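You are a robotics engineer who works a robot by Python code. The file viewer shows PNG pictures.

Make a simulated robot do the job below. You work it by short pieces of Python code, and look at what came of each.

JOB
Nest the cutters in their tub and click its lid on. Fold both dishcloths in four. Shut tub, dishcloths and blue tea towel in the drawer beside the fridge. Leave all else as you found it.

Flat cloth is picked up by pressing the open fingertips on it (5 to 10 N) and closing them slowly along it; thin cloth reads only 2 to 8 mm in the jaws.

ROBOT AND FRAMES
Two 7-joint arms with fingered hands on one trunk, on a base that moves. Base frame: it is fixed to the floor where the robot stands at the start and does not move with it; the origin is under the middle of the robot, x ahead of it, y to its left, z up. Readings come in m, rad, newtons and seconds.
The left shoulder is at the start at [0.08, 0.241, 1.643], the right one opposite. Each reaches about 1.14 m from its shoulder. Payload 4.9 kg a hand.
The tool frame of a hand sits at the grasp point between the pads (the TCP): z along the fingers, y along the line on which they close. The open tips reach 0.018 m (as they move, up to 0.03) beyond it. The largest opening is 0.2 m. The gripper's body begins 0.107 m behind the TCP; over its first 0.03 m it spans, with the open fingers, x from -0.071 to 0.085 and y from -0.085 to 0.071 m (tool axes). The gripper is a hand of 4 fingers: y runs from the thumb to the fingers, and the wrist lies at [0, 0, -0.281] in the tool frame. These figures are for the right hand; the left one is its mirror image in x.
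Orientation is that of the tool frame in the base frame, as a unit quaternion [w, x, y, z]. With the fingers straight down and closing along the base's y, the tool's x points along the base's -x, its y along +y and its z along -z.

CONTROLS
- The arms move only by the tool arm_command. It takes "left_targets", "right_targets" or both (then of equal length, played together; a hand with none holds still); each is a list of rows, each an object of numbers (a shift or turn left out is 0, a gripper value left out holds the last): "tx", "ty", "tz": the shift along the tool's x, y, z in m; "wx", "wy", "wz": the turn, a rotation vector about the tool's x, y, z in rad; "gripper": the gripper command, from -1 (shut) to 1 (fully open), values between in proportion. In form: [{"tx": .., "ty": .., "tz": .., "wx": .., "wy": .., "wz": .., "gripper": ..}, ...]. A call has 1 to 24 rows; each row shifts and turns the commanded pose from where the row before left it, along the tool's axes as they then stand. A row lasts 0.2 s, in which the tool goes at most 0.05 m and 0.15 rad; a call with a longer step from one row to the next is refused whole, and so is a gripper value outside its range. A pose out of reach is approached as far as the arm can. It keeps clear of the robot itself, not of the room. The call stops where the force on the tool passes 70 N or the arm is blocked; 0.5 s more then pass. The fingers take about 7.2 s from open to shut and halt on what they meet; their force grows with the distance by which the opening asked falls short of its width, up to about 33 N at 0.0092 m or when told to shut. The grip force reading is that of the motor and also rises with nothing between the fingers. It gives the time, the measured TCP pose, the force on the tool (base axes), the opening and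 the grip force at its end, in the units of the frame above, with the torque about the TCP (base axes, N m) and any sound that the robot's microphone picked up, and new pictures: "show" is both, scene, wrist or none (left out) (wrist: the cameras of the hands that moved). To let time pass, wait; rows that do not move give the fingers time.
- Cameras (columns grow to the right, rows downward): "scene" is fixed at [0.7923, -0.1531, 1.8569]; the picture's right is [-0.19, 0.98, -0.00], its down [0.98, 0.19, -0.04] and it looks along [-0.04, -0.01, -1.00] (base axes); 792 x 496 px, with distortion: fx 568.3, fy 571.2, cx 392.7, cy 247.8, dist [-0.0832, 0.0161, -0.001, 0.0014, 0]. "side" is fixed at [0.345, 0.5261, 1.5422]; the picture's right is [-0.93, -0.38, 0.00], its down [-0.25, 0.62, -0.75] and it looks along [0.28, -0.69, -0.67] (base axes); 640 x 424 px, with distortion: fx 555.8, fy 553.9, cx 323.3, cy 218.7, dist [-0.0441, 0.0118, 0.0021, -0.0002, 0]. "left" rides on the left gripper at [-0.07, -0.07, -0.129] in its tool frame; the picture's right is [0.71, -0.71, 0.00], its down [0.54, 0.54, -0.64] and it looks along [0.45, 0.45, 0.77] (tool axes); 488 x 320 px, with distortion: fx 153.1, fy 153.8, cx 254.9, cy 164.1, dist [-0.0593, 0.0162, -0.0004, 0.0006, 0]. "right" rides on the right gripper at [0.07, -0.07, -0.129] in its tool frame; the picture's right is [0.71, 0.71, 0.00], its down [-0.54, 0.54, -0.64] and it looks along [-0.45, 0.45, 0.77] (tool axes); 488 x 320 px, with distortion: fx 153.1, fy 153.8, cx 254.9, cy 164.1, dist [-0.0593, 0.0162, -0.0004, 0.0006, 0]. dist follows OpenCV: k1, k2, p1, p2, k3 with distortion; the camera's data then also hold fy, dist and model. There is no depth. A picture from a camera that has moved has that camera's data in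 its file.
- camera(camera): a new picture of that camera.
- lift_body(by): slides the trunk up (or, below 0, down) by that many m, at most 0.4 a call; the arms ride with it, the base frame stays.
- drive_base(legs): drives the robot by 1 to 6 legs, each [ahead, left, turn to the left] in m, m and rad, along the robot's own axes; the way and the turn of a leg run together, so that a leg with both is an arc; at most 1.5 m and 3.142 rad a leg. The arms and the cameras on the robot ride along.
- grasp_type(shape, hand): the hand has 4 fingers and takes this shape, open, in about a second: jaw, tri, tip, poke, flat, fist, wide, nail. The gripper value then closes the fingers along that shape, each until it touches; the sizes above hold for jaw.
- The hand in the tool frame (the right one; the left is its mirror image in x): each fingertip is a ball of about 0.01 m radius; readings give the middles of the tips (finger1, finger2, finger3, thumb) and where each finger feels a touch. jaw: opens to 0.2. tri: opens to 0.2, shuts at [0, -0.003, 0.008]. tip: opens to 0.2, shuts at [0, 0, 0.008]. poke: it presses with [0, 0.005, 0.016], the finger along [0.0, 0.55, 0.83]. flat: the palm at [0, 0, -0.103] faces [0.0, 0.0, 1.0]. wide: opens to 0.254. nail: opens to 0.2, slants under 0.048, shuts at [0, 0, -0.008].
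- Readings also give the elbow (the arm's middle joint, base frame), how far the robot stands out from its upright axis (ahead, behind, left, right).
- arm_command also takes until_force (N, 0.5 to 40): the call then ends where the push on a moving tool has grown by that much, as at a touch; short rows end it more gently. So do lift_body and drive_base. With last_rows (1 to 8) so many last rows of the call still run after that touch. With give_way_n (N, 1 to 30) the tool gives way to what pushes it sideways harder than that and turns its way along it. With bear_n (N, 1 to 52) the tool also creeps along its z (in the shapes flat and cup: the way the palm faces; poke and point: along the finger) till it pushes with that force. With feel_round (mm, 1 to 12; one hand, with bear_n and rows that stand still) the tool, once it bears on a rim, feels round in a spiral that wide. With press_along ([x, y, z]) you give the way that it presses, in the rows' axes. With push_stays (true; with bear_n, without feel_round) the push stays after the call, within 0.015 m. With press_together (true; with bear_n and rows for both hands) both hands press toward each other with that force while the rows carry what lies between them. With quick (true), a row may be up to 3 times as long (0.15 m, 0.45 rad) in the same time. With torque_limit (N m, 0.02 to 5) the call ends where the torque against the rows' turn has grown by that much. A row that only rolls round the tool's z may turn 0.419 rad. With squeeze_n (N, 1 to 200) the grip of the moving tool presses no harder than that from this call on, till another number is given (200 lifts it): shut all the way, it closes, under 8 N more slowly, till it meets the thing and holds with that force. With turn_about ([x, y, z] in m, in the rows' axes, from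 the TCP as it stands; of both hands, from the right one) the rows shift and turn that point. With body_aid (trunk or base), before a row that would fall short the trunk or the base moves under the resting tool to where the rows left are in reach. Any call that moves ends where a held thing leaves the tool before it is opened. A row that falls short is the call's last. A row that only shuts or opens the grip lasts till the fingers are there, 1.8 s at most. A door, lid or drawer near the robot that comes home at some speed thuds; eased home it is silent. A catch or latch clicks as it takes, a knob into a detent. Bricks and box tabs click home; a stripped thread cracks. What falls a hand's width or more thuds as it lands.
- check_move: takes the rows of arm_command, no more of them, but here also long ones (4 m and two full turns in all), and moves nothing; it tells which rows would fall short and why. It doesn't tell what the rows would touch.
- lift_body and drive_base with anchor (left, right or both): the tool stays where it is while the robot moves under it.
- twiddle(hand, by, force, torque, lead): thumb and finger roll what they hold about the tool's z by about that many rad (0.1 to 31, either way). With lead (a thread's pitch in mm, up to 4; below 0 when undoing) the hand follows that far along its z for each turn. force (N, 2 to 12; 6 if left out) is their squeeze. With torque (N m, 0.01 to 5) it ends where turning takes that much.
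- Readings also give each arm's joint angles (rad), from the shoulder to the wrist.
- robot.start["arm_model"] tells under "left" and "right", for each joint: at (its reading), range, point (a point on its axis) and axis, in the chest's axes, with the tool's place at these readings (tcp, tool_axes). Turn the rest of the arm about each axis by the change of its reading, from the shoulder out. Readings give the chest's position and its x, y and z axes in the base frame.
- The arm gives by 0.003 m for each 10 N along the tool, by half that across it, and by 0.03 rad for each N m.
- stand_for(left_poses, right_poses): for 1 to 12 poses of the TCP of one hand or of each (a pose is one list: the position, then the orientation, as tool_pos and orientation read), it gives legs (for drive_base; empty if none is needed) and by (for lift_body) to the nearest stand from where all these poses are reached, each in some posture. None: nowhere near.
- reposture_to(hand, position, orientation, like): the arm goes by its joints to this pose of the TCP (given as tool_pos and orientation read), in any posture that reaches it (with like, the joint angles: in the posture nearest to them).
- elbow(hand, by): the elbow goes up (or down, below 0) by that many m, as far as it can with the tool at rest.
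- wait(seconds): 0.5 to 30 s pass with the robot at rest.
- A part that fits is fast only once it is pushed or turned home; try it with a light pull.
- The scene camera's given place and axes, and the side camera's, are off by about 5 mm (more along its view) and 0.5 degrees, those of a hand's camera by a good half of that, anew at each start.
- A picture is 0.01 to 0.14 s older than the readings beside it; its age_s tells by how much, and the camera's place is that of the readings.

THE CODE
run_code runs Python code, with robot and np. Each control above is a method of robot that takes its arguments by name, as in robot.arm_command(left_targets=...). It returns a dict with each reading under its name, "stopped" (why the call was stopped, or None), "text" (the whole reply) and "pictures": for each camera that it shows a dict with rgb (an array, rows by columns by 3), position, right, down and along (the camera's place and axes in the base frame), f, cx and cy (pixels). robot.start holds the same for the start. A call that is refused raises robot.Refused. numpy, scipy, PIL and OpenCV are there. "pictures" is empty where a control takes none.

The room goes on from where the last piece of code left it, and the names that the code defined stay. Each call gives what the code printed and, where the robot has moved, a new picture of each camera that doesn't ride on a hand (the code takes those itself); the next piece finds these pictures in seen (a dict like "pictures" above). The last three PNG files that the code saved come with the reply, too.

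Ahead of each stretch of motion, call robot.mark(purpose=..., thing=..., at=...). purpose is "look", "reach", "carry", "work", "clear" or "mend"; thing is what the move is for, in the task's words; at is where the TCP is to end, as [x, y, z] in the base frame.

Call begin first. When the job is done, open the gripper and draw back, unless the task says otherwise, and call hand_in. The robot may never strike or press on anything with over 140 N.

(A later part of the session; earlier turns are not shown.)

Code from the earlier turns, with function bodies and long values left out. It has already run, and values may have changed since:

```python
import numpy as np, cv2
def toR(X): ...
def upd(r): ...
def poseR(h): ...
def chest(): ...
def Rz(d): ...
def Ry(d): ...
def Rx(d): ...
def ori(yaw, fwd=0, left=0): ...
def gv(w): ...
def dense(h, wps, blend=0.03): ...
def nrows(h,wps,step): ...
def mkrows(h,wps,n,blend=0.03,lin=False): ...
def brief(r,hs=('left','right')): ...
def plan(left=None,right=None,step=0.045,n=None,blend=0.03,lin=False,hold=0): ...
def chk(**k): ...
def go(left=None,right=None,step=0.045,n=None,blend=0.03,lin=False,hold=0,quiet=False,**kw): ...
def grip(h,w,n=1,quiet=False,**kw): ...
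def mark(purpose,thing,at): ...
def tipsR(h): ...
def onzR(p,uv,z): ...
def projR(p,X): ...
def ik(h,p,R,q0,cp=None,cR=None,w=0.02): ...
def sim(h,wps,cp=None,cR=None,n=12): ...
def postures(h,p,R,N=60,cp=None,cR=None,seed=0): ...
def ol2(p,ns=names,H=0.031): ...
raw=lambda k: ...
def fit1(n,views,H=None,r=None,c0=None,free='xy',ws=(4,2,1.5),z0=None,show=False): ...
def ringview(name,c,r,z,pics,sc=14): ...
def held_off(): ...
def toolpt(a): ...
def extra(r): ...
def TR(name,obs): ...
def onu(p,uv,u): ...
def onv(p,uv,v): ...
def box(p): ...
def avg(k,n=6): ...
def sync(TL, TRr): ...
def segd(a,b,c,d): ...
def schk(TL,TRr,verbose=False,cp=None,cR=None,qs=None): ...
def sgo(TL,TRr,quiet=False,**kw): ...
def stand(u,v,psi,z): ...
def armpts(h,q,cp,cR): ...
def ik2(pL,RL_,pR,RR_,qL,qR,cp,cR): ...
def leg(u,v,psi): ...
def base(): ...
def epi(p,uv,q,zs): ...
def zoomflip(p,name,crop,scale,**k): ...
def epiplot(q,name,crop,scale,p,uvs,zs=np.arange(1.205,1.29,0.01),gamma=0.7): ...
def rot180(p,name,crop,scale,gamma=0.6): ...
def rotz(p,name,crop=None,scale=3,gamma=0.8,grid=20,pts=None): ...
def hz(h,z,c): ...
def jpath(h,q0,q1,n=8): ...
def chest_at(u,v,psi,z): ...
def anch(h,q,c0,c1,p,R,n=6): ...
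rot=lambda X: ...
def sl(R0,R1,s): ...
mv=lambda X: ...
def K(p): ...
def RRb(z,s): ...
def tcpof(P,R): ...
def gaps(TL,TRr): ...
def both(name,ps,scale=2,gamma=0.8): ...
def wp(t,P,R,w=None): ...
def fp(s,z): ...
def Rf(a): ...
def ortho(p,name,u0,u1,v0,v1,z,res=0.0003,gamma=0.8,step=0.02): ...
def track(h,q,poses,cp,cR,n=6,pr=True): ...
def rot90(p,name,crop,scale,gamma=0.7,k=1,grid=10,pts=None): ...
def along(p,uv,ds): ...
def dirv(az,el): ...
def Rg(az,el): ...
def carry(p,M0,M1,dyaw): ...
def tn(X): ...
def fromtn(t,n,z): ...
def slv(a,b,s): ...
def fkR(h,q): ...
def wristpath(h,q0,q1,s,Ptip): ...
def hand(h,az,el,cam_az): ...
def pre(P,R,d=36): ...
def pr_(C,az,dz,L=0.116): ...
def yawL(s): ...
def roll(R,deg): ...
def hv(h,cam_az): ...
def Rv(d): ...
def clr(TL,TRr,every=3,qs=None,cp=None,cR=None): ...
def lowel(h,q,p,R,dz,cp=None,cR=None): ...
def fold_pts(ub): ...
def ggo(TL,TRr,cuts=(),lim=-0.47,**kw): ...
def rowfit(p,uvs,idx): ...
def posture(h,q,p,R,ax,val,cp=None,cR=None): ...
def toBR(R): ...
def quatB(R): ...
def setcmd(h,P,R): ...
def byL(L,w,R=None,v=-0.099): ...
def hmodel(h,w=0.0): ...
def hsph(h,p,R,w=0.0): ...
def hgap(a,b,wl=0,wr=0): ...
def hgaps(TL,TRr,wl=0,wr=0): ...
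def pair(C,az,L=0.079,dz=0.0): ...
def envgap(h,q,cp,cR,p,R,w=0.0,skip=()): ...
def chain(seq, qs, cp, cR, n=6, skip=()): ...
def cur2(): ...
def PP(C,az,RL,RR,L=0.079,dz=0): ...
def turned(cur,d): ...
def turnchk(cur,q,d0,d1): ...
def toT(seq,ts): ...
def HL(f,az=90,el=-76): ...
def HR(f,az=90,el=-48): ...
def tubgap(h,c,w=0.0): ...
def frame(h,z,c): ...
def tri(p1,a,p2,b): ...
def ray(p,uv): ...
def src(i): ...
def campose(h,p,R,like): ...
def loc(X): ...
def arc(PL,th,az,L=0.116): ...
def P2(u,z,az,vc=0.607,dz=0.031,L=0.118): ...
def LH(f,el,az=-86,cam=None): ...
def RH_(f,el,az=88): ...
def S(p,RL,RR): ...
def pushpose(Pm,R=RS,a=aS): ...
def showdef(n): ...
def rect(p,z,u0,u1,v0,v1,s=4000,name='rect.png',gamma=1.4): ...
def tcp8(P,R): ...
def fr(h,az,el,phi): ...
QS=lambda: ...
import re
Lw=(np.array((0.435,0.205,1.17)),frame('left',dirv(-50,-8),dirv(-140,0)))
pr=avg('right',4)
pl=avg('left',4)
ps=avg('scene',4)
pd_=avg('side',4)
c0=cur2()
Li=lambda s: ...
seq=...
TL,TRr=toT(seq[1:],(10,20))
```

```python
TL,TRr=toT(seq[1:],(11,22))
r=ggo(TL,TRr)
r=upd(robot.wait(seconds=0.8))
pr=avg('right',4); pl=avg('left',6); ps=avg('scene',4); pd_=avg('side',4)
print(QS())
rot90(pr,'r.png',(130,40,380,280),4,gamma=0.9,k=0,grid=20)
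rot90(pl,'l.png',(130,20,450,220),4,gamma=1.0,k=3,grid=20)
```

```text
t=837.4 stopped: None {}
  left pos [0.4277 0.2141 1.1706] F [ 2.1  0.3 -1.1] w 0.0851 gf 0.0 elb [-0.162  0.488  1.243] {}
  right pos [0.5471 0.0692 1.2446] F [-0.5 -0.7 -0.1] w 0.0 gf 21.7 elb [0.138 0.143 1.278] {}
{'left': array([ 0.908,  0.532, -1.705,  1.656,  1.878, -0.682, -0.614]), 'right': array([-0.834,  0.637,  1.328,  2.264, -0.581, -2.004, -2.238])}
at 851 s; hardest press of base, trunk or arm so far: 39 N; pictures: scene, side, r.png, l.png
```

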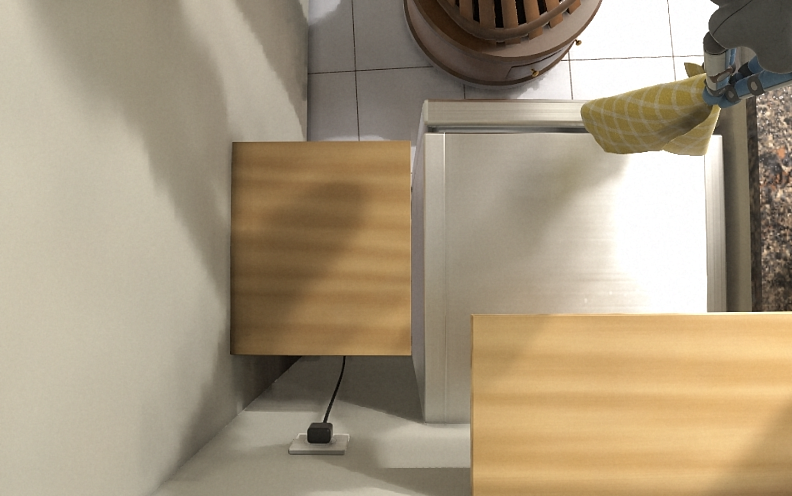

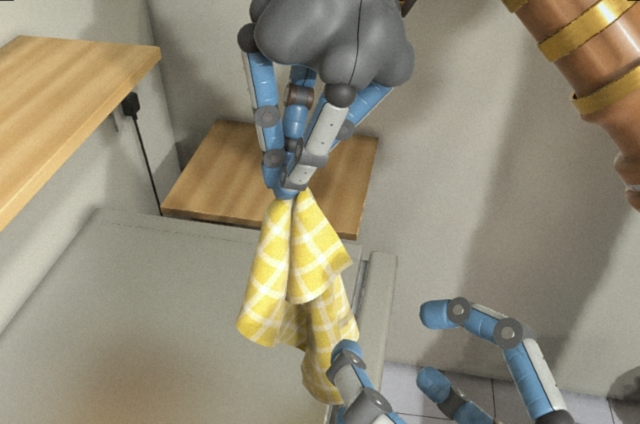

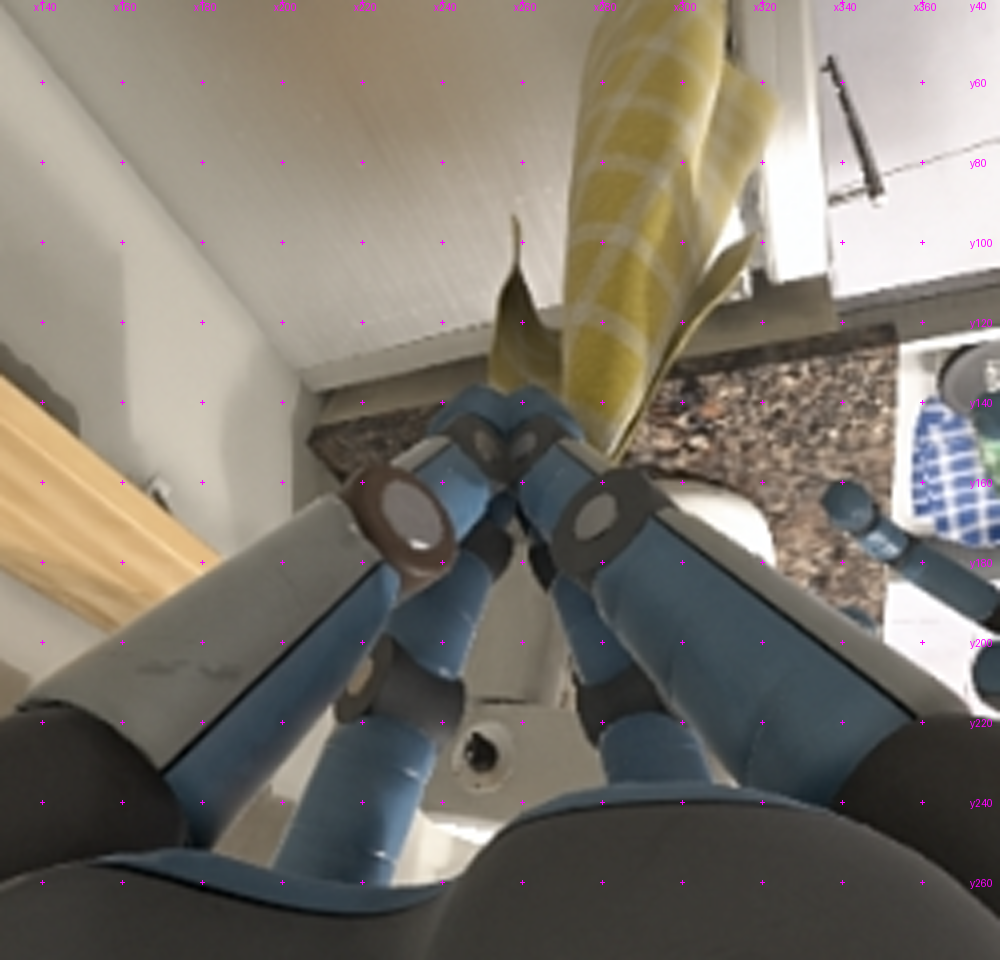

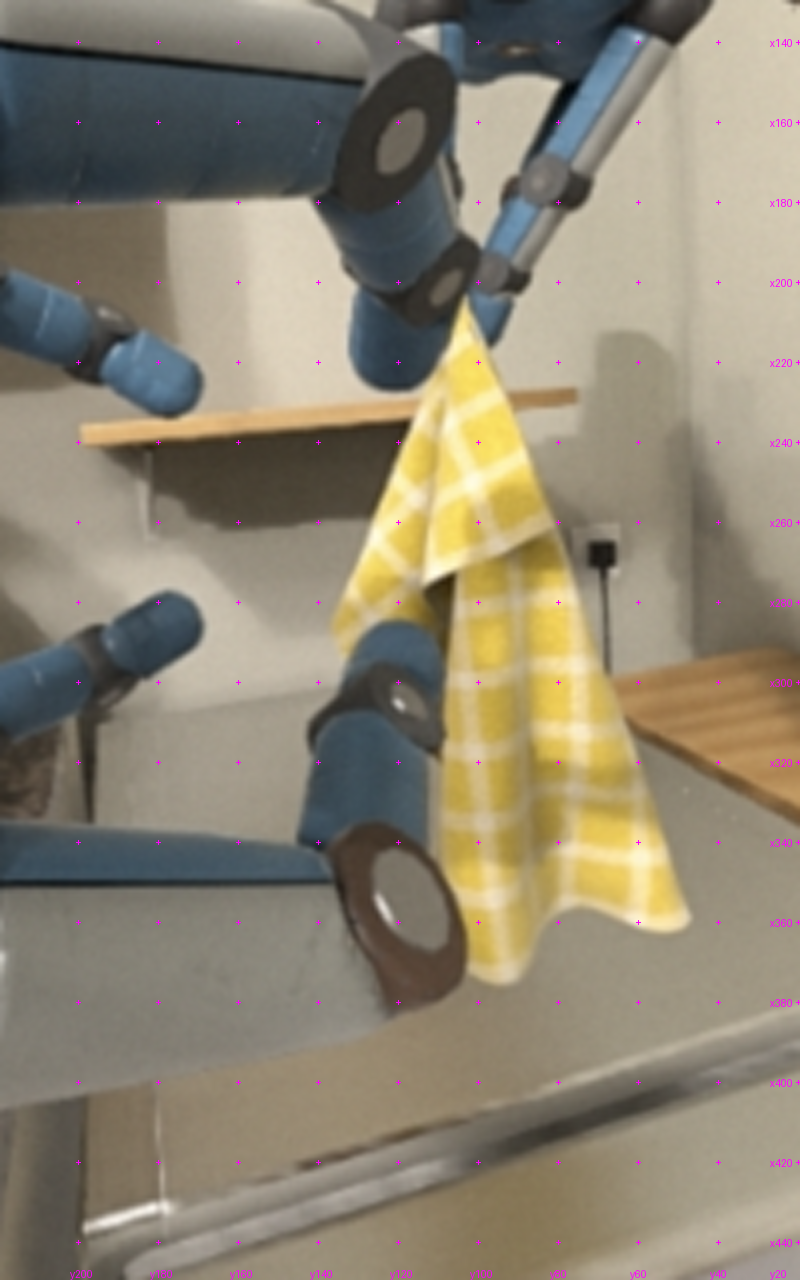

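```python
ps=avg('scene',8); pd_=avg('side',8); pr=avg('right',8)
rot90(pd_,'d.png',(220,160,380,415),5,gamma=1.3,k=0,grid=10)
rot90(ps,'y1.png',(570,40,760,170),7,gamma=0.7,k=0,grid=10)
rot90(pr,'r.png',(230,0,350,180),7,gamma=0.7,k=0,grid=10)
```

```text
at 868 s; hardest press of base, trunk or arm so far: 39 N; pictures: d.png, y1.png, r.png
```

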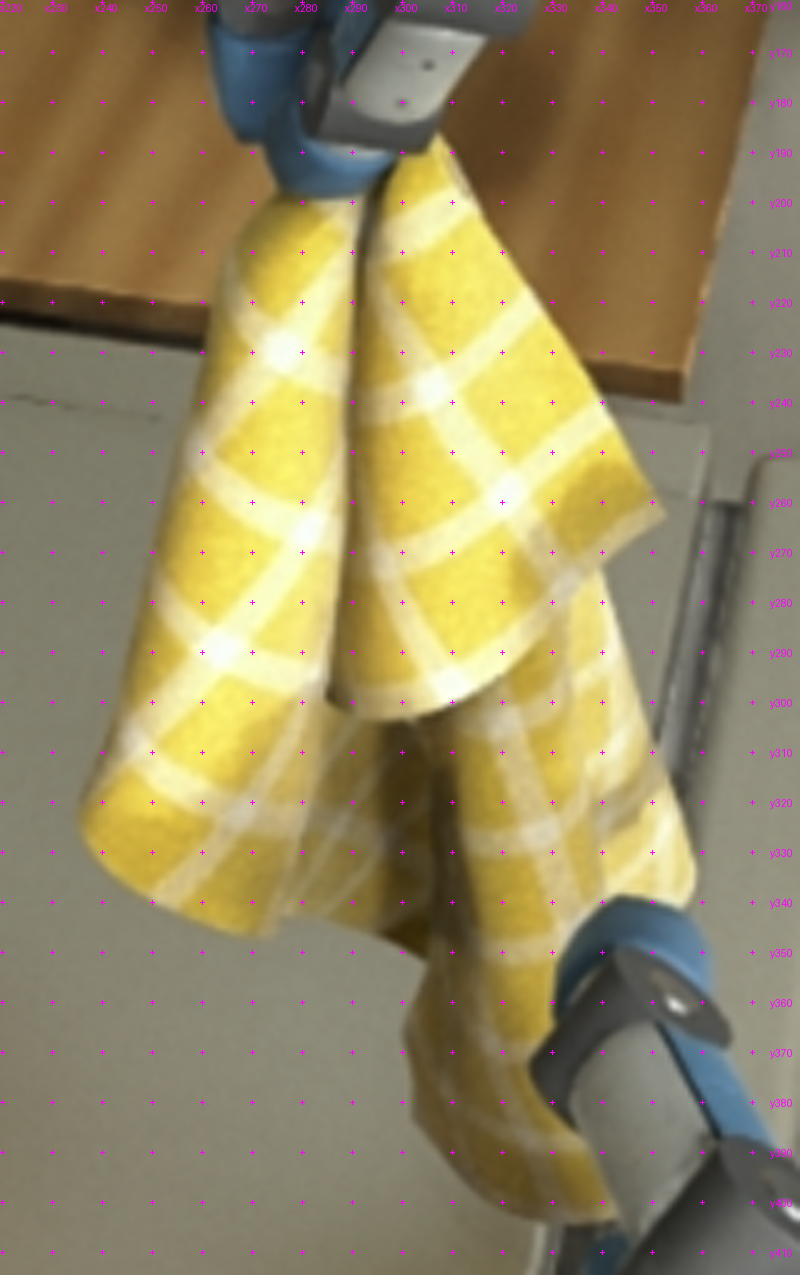

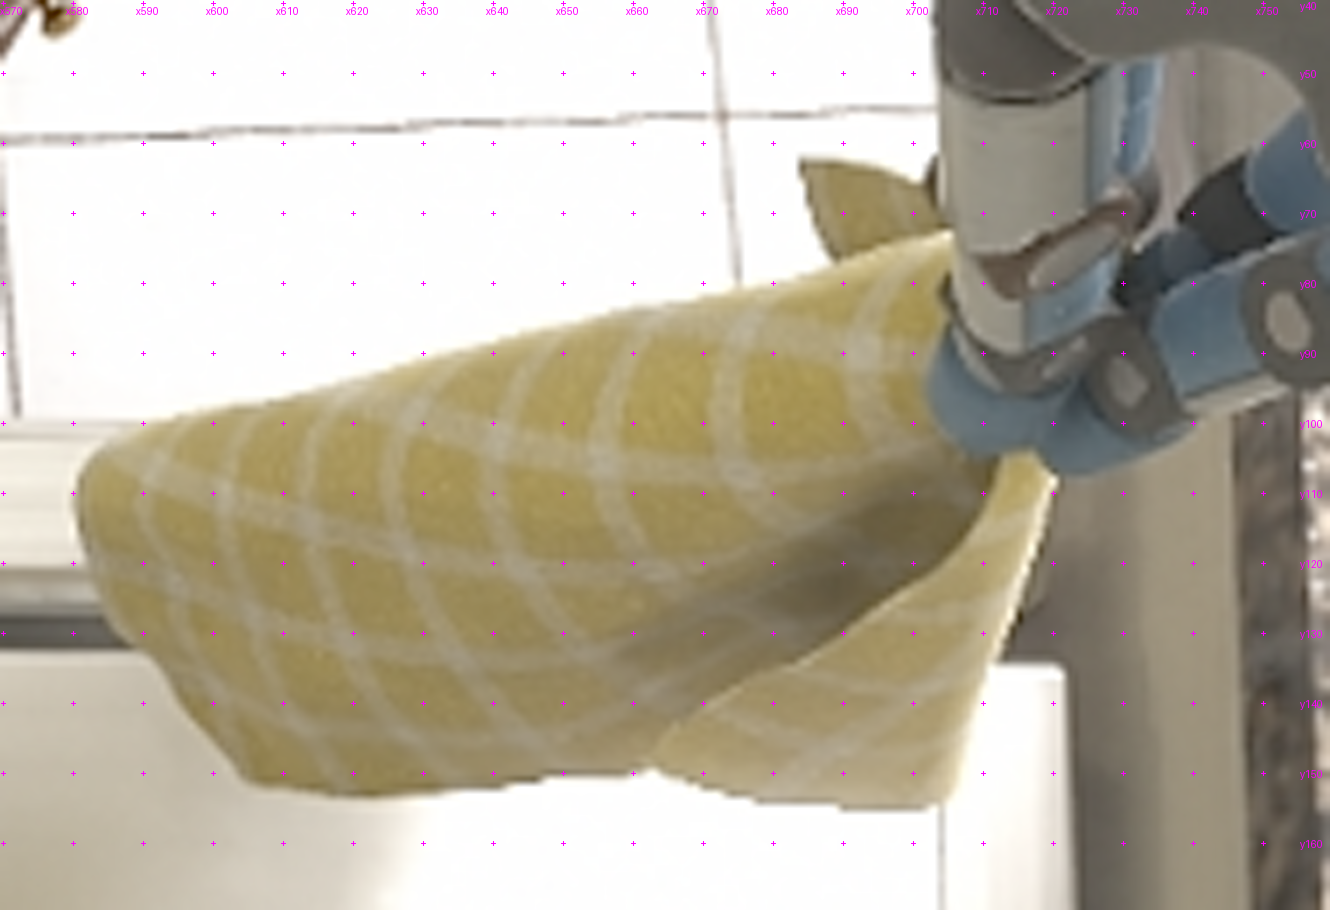

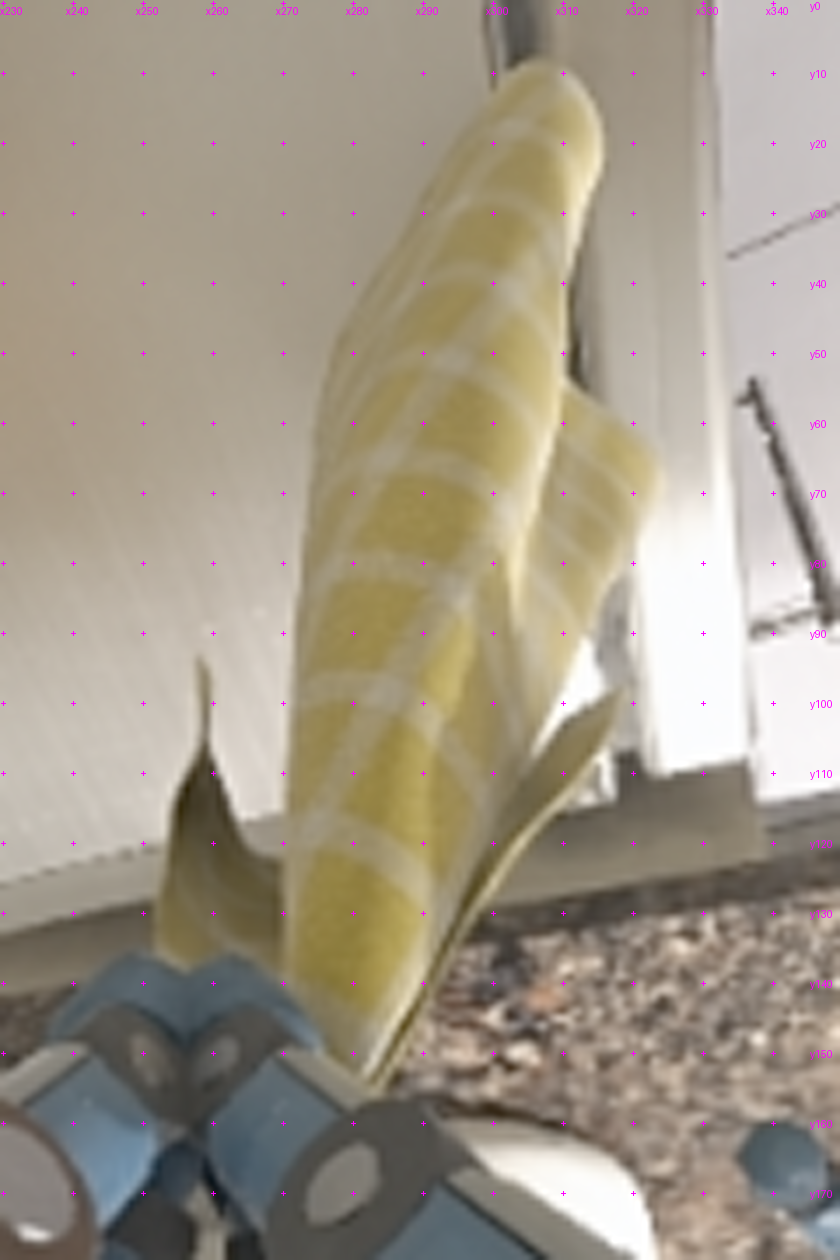

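```python
pl=avg('left',6)
def triN(*obs):
    A_=np.zeros((3,3)); b=np.zeros(3); L=[]
    for p,px in obs:
        o=toR(p['position']); d=np.array(onzR(p,px,0.0))-o; d/=np.linalg.norm(d)
        M_=np.eye(3)-np.outer(d,d); A_+=M_; b+=M_@o; L.append((M_,o))
    X=np.linalg.solve(A_,b); return X.round(4),[round(float(np.linalg.norm(M_@(X-o))),4) for M_,o in L]
print('pinch',tipsR('right').mean(0),tipsR('right'))
print('B',triN((pd_,(352.5,262.5)),(ps,(684,62)),(pr,(319,97)),(pl,(261,82))))
print('C',triN((ps,(663,149)),(pr,(258,93))))
print('Blobe',triN((pd_,(286,299)),(pl,(276,114))))
print('Clobe',triN((pd_,(236,325)),(ps,(705,154)),(pl,(289,137))))
print('crease bot',triN((ps,(581,108)),(pr,(307,9)),(pl,(359.5,47.5))))
print('lobe2',triN((pr,(324,66)),(pl,(374,95))))
print('x12',triN((pd_,(321,258)),(pl,(250,101))),'x11',triN((pd_,(306,237)),(pl,(235,106))))
rot90(pl,'l.png',(190,40,385,150),6,gamma=1.3,k=3,grid=10)
```

```text
pinch [0.5492 0.0731 1.2334] [[0.5429 0.0692 1.2317]
 [0.5453 0.0846 1.2326]
 [0.5563 0.0751 1.2356]
 [0.5523 0.0633 1.2336]]
B (array([0.4828, 0.0777, 1.1432]), [0.0019, 0.0011, 0.0016, 0.003])
C (array([0.5831, 0.0734, 1.082 ]), [0.0017, 0.0017])
Blobe (array([0.5443, 0.1052, 1.1076]), [0.0004, 0.0004])
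Clobe (array([0.5899, 0.135 , 1.0783]), [0.0082, 0.0028, 0.0076])
crease bot (array([0.4867, 0.0064, 0.9442]), [0.0005, 0.0007, 0.0002])
lobe2 (array([0.4714, 0.1125, 0.9559]), [0.0041, 0.0041])
x12 (array([0.5119, 0.0938, 1.1607]), [0.0017, 0.0017]) x11 (array([0.5255, 0.0943, 1.187 ]), [0.0011, 0.0011])
at 874 s; hardest press of base, trunk or arm so far: 39 N; pictures: l.png
```

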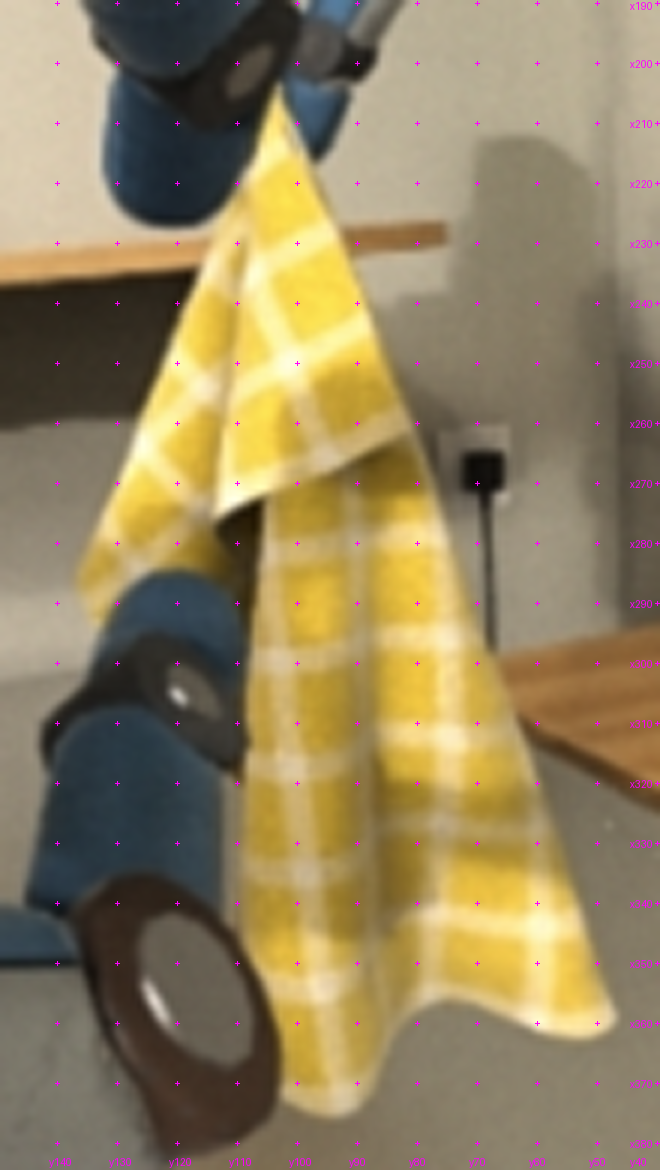

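```python
out=[]
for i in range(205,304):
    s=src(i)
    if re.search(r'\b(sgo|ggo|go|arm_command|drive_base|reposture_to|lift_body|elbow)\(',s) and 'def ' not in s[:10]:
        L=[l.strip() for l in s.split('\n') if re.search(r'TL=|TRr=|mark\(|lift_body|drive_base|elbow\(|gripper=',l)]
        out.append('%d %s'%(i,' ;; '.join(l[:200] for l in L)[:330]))
txt='\n'.join(out); print(len(txt)); print(txt[:5800])
```

```text
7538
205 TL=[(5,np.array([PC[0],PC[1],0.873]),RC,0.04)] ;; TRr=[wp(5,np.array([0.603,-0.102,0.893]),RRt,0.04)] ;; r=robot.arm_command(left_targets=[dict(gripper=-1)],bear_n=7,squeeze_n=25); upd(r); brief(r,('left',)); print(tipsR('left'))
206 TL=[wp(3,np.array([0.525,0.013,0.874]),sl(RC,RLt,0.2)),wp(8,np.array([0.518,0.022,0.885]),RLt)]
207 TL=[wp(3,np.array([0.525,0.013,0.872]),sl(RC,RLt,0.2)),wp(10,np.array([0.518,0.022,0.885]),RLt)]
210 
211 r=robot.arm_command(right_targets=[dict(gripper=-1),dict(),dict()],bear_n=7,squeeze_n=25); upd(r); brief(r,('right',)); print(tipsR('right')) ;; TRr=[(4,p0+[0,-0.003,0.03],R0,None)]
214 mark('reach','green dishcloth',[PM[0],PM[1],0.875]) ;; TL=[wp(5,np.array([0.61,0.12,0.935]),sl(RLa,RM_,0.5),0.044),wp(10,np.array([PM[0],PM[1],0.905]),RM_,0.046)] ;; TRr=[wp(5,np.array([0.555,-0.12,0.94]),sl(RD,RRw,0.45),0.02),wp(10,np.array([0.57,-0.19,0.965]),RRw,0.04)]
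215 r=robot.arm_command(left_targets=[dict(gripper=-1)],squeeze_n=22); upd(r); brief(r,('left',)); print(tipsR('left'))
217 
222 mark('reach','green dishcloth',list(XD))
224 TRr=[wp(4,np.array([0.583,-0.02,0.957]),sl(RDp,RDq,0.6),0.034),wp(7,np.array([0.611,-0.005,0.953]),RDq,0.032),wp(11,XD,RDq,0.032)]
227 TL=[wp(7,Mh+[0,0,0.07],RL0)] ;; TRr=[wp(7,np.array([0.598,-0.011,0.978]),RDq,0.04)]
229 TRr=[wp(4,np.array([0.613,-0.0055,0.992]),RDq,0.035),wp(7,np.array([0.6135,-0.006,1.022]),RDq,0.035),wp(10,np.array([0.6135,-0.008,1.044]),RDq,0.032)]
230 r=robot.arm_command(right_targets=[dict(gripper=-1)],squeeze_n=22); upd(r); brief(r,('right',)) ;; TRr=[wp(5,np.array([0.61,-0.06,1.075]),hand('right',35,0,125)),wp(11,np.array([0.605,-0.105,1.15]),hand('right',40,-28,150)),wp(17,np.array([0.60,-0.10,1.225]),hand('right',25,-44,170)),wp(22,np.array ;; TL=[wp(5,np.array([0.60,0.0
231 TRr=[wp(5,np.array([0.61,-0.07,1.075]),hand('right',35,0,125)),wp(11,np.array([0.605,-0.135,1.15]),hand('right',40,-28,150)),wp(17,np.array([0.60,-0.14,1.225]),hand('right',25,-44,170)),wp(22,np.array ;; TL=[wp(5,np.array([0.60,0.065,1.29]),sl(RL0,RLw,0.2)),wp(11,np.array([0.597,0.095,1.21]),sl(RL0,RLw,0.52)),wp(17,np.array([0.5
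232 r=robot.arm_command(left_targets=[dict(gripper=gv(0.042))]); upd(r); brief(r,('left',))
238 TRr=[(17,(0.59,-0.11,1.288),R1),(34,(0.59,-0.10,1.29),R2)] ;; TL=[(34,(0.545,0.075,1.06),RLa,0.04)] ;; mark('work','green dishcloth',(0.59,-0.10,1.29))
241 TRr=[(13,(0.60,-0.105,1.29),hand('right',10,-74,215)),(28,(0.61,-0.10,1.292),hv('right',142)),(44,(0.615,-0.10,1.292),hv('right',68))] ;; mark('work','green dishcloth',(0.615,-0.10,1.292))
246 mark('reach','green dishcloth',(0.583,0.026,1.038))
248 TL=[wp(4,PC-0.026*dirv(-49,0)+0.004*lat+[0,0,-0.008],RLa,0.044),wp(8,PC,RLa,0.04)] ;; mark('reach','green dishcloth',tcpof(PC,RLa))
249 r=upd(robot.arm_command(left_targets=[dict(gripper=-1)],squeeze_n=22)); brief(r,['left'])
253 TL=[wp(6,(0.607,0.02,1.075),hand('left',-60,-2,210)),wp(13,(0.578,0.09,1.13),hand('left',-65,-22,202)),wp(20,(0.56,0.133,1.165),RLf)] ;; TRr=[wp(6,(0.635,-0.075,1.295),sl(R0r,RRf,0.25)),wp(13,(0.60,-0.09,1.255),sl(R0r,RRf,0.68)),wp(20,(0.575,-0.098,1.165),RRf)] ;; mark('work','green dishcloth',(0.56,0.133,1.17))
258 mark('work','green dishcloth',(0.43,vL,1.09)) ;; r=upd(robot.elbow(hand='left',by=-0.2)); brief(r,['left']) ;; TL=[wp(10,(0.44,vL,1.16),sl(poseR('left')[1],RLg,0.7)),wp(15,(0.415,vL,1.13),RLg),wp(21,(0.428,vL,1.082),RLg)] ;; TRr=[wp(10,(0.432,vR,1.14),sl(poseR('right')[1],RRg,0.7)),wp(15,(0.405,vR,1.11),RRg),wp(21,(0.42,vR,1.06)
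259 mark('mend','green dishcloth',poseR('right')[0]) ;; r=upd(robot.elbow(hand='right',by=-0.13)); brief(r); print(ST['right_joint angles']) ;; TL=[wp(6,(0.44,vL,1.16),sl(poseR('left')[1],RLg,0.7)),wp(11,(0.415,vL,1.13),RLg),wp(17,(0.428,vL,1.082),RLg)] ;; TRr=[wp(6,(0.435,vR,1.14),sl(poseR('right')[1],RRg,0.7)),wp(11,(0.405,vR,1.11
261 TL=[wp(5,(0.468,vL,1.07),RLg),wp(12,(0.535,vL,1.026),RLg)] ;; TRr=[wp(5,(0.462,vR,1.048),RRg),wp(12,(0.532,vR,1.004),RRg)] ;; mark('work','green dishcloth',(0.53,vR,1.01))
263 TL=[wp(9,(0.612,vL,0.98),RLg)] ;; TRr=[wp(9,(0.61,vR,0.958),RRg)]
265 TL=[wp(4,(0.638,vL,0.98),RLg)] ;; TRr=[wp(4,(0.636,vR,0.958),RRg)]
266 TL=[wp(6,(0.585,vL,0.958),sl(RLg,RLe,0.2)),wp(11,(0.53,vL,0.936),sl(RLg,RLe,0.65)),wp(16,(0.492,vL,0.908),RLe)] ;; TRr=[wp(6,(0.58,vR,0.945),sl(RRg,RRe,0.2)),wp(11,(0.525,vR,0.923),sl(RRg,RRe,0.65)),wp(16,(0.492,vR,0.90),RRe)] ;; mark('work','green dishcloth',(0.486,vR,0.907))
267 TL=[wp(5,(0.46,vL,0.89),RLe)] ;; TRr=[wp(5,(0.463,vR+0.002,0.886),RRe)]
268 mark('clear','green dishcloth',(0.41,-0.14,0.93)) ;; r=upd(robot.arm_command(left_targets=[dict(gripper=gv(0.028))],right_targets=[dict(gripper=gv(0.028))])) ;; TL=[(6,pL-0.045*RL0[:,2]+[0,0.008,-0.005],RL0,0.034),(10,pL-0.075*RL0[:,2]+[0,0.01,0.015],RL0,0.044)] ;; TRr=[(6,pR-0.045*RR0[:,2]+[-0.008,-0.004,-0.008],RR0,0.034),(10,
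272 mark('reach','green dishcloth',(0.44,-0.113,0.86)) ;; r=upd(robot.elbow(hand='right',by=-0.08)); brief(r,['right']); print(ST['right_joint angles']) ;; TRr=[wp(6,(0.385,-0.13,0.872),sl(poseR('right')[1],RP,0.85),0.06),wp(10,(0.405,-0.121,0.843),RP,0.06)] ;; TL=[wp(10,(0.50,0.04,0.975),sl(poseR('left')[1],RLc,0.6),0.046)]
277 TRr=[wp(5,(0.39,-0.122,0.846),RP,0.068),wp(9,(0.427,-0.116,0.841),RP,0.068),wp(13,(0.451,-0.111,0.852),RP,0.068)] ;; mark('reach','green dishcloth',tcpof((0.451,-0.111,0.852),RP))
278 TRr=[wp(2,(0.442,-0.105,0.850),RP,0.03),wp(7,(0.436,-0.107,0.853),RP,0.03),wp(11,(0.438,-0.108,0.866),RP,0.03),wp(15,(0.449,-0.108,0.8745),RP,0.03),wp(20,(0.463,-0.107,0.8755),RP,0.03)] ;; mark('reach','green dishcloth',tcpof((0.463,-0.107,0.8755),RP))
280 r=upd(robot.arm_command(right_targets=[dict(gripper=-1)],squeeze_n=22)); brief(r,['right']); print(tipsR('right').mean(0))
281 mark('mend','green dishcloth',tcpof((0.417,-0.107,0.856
at 874 s; hardest press of base, trunk or arm so far: 39 N; pictures: none, as the robot has not moved
```

```python
print(txt[5800:11600])
```

```text
),RP)) ;; TRr=[wp(4,(0.44,-0.107,0.872),sl(poseR('right')[1],RP,0.5)),wp(8,(0.417,-0.107,0.856),RP)]
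283 TRr=[wp(7,(0.417,-0.106,0.849),sl(poseR('right')[1],RP,0.5),0.085),wp(15,(0.417,-0.105,0.839),RP,0.085)]
285 TRr=[wp(4,byL((0.402,0.796),0.10),RP,0.10),wp(9,byL((0.4243,0.7965),0.10),RP,0.10),wp(17,byL((0.4243,0.819),0.06),RP,0.06),wp(23,byL((0.4243,0.834),0.03),RP,0.03)] ;; mark('mend','green dishcloth',TRr[-1][1])
286 TRr=[wp(6,byL((0.4243,0.838),0.03),RP,0.03)] ;; TRr=[wp(5,byL((0.4235,0.85),0.0),RP,0.0)] ;; r=upd(robot.arm_command(right_targets=[dict(gripper=-1)],squeeze_n=22)); brief(r,['right']); print(tipsR('right'))
290 TL=[(8,(0.50,0.04,0.975),sl(poseR('left')[1],RLc,0.55),0.05),(15,Pc+[0.004,0.005,0.045],RLc,0.05),(21,Pc,RLc,0.05)] ;; mark('reach','green dishcloth',Pc)
291 r=upd(robot.arm_command(left_targets=[dict(gripper=-1)],squeeze_n=22)); brief(r,['left']) ;; mark('carry','green dishcloth',P2+[0,0.005,0.05]) ;; TL=[wp(7,CL+[0,0.006,0.045],RLc)]; TRr=[wp(7,CR+[0.004,0.006,0.05],RP)]
295 mark('carry','green dishcloth',(0.445,0.055,1.125))
297 mark('carry','green dishcloth',(0.32,0.39,1.13)) ;; r=upd(robot.drive_base(legs=[[0,0,0.611]])); brief(r); print(base())
299 TL,TRr=toT(seq[1:5],(10,18,23,31)); print(gaps(TL,TRr)); print(min(hgaps(TL,TRr))); schk(TL,TRr) ;; mark('carry','green dishcloth',(ub+0.10,0.627,0.95))
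302 mark('work','green dishcloth',(0.25,vc,0.828))
303 mark('clear','green dishcloth',(0.19,vc,0.93)) ;; r=upd(robot.arm_command(left_targets=[dict(gripper=gv(0.036))],right_targets=[dict(gripper=gv(0.036))])) ;; TL=[(6,pL-0.04*RL0[:,2]+[-0.004,0.006,0],RL0,0.036),(12,pL-0.11*RL0[:,2]+[0.01,0.02,0.01],sl(RL0,HL(5,el=-75),0.6),0.036)] ;; TRr=[(6,pR-0.04*RR0[:,2]+[-0.006,-0.006,0],RR0
at 874 s; hardest press of base, trunk or arm so far: 39 N; pictures: none, as the robot has not moved
```

```python
c0=cur2()
RR1=Rz(-52)@c0[1][1]
RR1=fr('right',22,-72,173)
Pp=c0[1][0]
Bexp=Pp+Rz(-52)@(np.array([0.4828,0.0777,1.1432])-Pp); print(Bexp)
RB=frame('left',dirv(-40,3),dirv(-130,-8))
seq=[c0,((Bexp-0.055*RB[:,2],RB),(Pp,RR1))]
q=chain(seq+[((Bexp+0.02*RB[:,2],RB),(Pp,RR1))],QS(),*chest())
TL,TRr=toT(seq[1:],(10,)); TL=[(t,p,R,0.06) for t,p,R,_ in TL]
schk(TL,TRr,verbose=5)
```

```text
[0.515  0.1277 1.1432]
[0.49 0.14 1.2 ] hg 0.139 | l [ 0.9  0.5 -1.7  1.6  1.9 -0.7 -0.6] e0.00 el[-0.16  0.49  1.24] (0.141, 'mixer') | r [-0.8  0.6  1.3  2.2 -0.6 -2.  -2.2] e0.00 el[0.14 0.15 1.28] (0.225, 'shelf')
[0.51 0.12 1.19] hg 0.114 | l [ 0.8  0.2 -1.5  1.5  2.  -0.6 -1.1] e0.00 el[-0.16  0.37  1.2 ] (0.145, 'mixer') | r [-0.9  0.9  1.5  2.2 -0.8 -1.8 -1.6] e0.00 el[0.13 0.22 1.35] (0.221, 'shelf')
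[0.54 0.09 1.19] hg 0.068 | l [ 0.3  0.3 -1.2  1.3  2.2 -0.5 -1.3] e0.00 el[-0.09  0.38  1.21] (0.159, 'mixer') | r [-0.9  0.9  1.5  2.2 -0.8 -1.8 -1.6] e0.00 el[0.13 0.22 1.35] (0.224, 'shelf')
left 10 max step 0.01 0.042
right 10 max step 0.0 0.136
min hand gap 0.234
['every row is in reach']
5  [0.45 0.19 1.16] [ 0.9  0.4 -1.6  1.6  1.9 -0.6 -0.8] 0.00 el [-0.16  0.43  1.21] | [0.55 0.07 1.24] [-0.9  0.8  1.4  2.2 -0.7 -1.9 -1.9] 0.00 el [0.13 0.19 1.31] | 0.25
10  [0.46 0.17 1.14] [ 0.8  0.2 -1.5  1.5  2.  -0.6 -1.1] 0.00 el [-0.16  0.37  1.2 ] | [0.55 0.07 1.24] [-0.9  0.9  1.5  2.2 -0.8 -1.8 -1.6] 0.00 el [0.13 0.22 1.35] | 0.24
at 876 s; hardest press of base, trunk or arm so far: 39 N; pictures: scene, side
```

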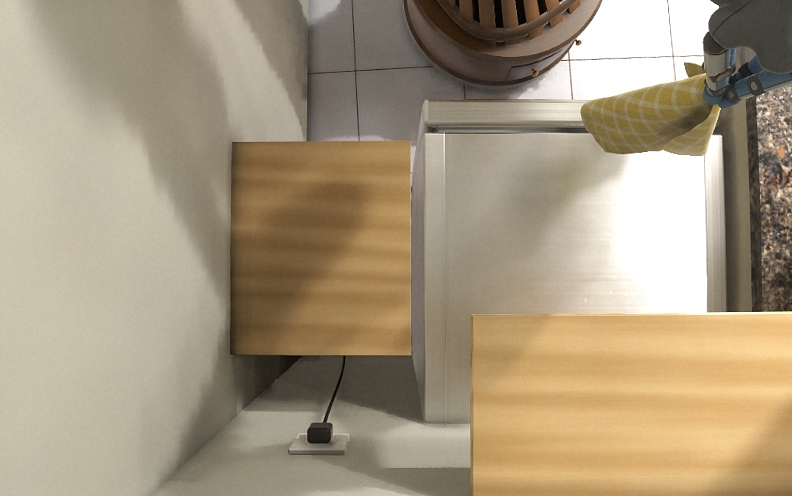

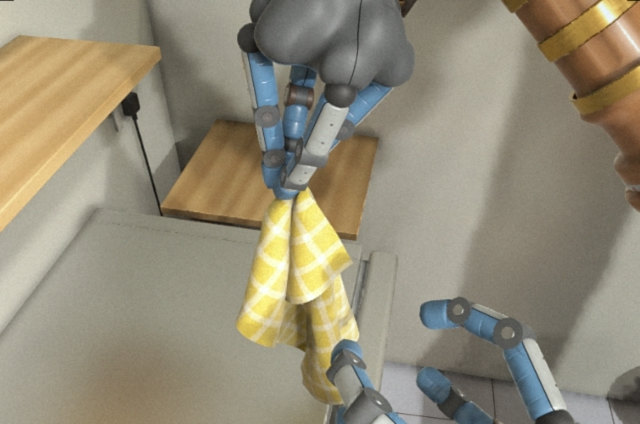

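```python
RR1=fr('right',22,-64,173)
seq=[c0,((Bexp-0.055*RB[:,2],RB),(Pp,RR1))]
TL,TRr=toT(seq[1:],(11,)); TL=[(t,p,R,0.06) for t,p,R,_ in TL]
mark('reach','yellow dishcloth',TL[-1][1])
r=ggo(TL,TRr)
r=upd(robot.wait(seconds=1.0))
pr=avg('right',2); pl=avg('left',3); ps=avg('scene',2); pd_=avg('side',3)
print(QS())
rot90(pd_,'d.png',(200,160,420,424),4,gamma=1.3,k=0,grid=10)
rot90(pr,'r.png',(170,0,370,200),5,gamma=0.8,k=0,grid=10)
rot90(pl,'l.png',(150,40,400,200),5,gamma=1.2,k=3,grid=10)
```

```text
t=879.5 stopped: None {}
  left pos [0.4654 0.171  1.1389] F [ 1.1  0.1 -0.1] w 0.0608 gf 0.1 elb [-0.16   0.362  1.196] {}
  right pos [0.5454 0.0683 1.2439] F [-0.4 -0.8 -0.9] w 0.0 gf 21.8 elb [0.107 0.272 1.425] {}
{'left': array([ 0.827,  0.22 , -1.517,  1.485,  1.97 , -0.661, -1.117]), 'right': array([-0.951,  1.103,  1.724,  2.346, -0.71 , -1.592, -1.765])}
at 888 s; hardest press of base, trunk or arm so far: 39 N; pictures: scene, side, d.png, r.png, l.png
```

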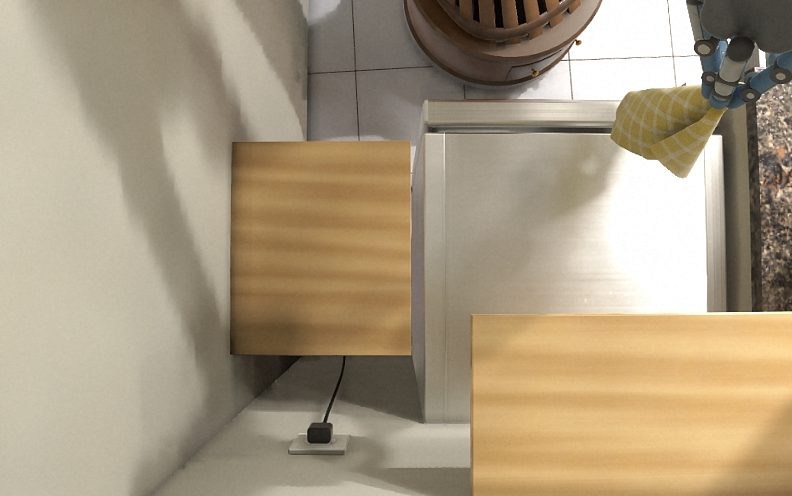

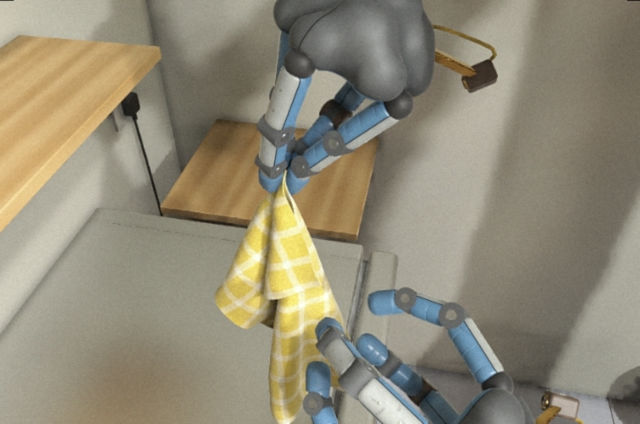

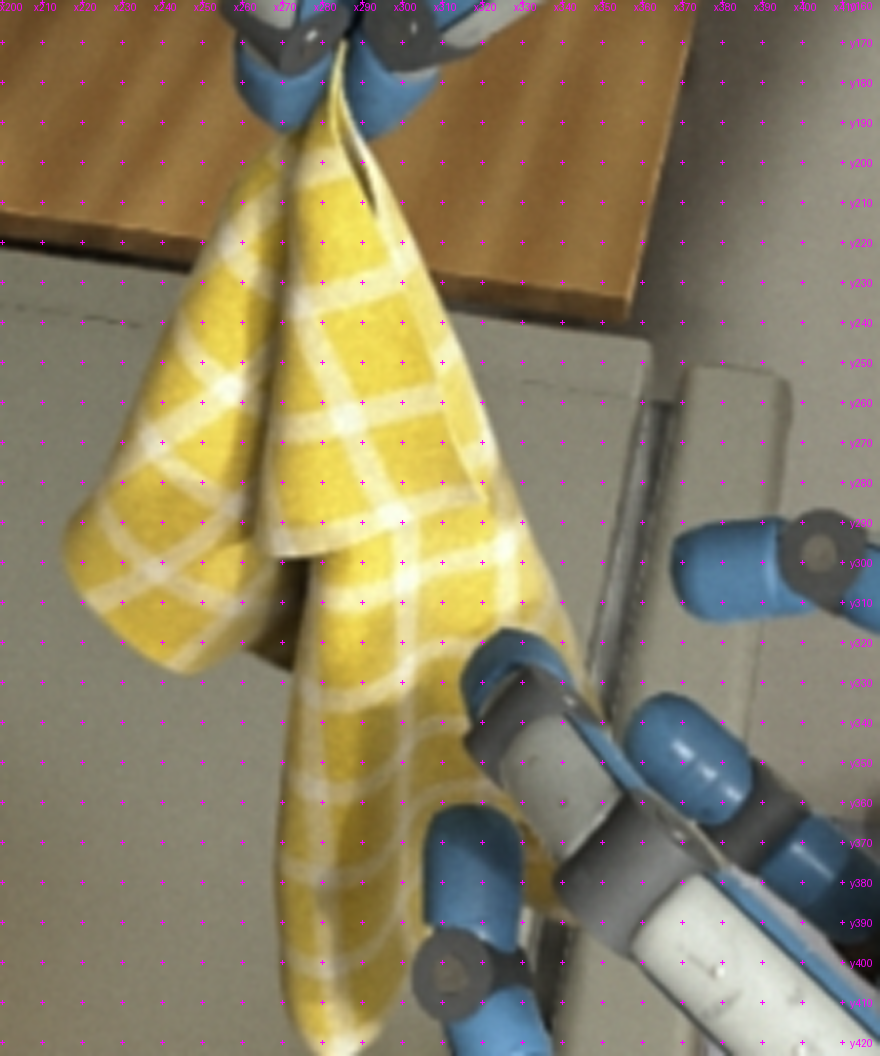

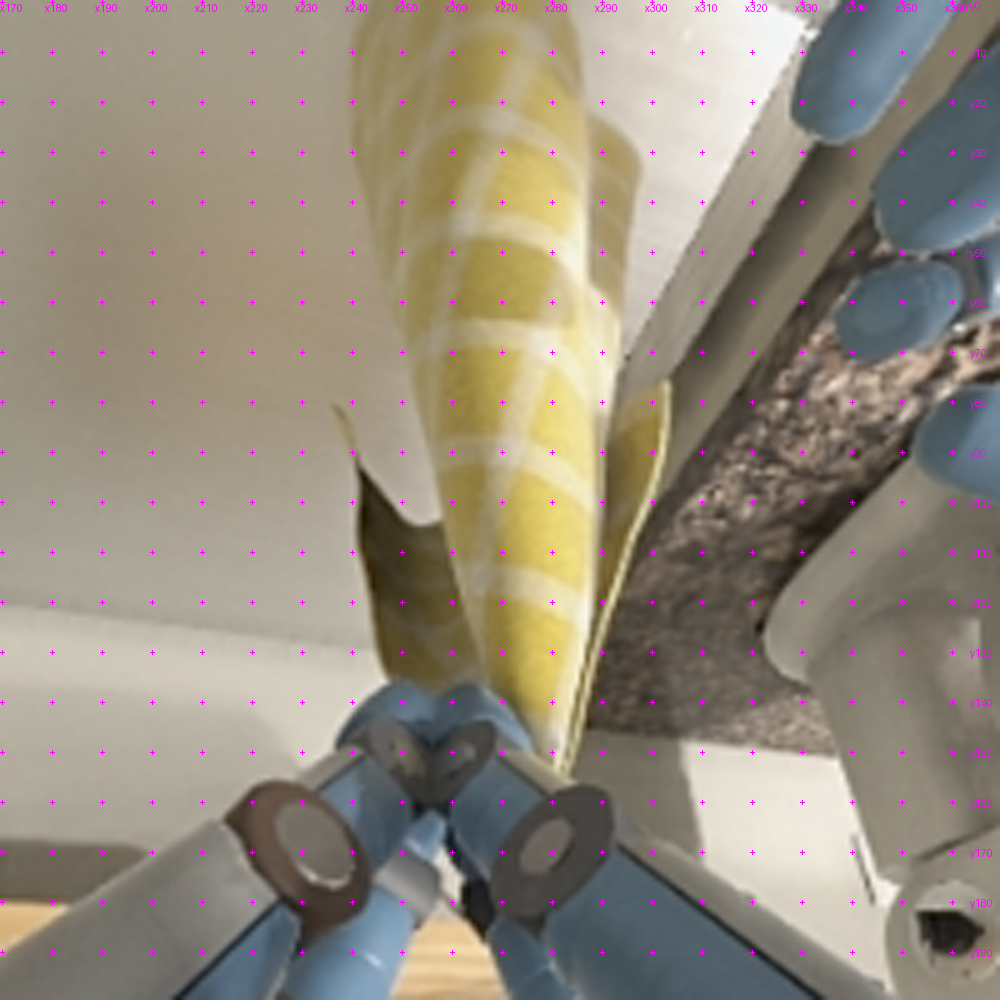

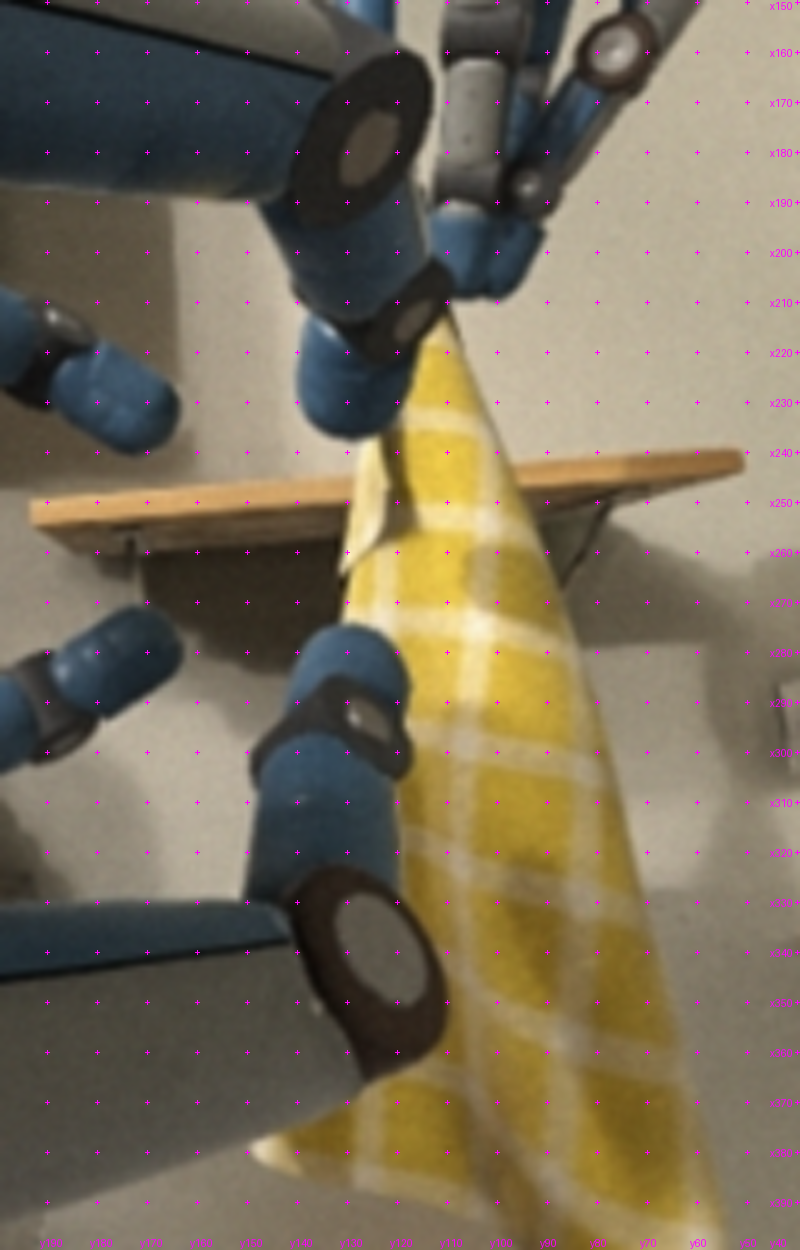

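```python
Bt,e=triN((pd_,(320.5,284)),(pr,(302.5,75.5)),(pl,(264.5,131.5))); print('B',Bt,e)
print('side s1',triN((pd_,(299,291)),(pl,(256,123.5))))
print('top s1',triN((pd_,(311,259)),(pr,(300,98))))
print('top s2',triN((pd_,(302,228)),(pr,(292,121))))
print('lobe2 x',triN((pd_,(301,303)),(pl,(273,122))))
print('lobe2 y',triN((pd_,(326,297)),(pl,(274.5,104))))
print('C',triN((pr,(236,79.5)),(ps,(657,159))))
print(tipsR('left'))
rot90(pl,'l.png',(220,100,300,160),12,gamma=1.5,k=3,grid=5)
rot90(ps,'y1.png',(600,70,740,190),7,gamma=0.8,k=0,grid=10)
```

```text
B [0.5105 0.1249 1.1399] [0.0149, 0.0023, 0.0144]
side s1 (array([0.5266, 0.119 , 1.1413]), [0.0004, 0.0004])
top s1 (array([0.5145, 0.1155, 1.1818]), [0.0016, 0.0016])
top s2 (array([0.5244, 0.1058, 1.2086]), [0.0018, 0.0018])
lobe2 x (array([0.5265, 0.1175, 1.1181]), [0.0021, 0.0021])
lobe2 y (array([0.5048, 0.1008, 1.114 ]), [0.0012, 0.0012])
C (array([0.593 , 0.0635, 1.0706]), [0.0079, 0.0079])
[[0.4499 0.1424 1.1625]
 [0.4853 0.1846 1.1712]
 [0.4927 0.1883 1.1164]
 [0.4572 0.1464 1.1087]]
at 888 s; hardest press of base, trunk or arm so far: 39 N; pictures: l.png, y1.png
```

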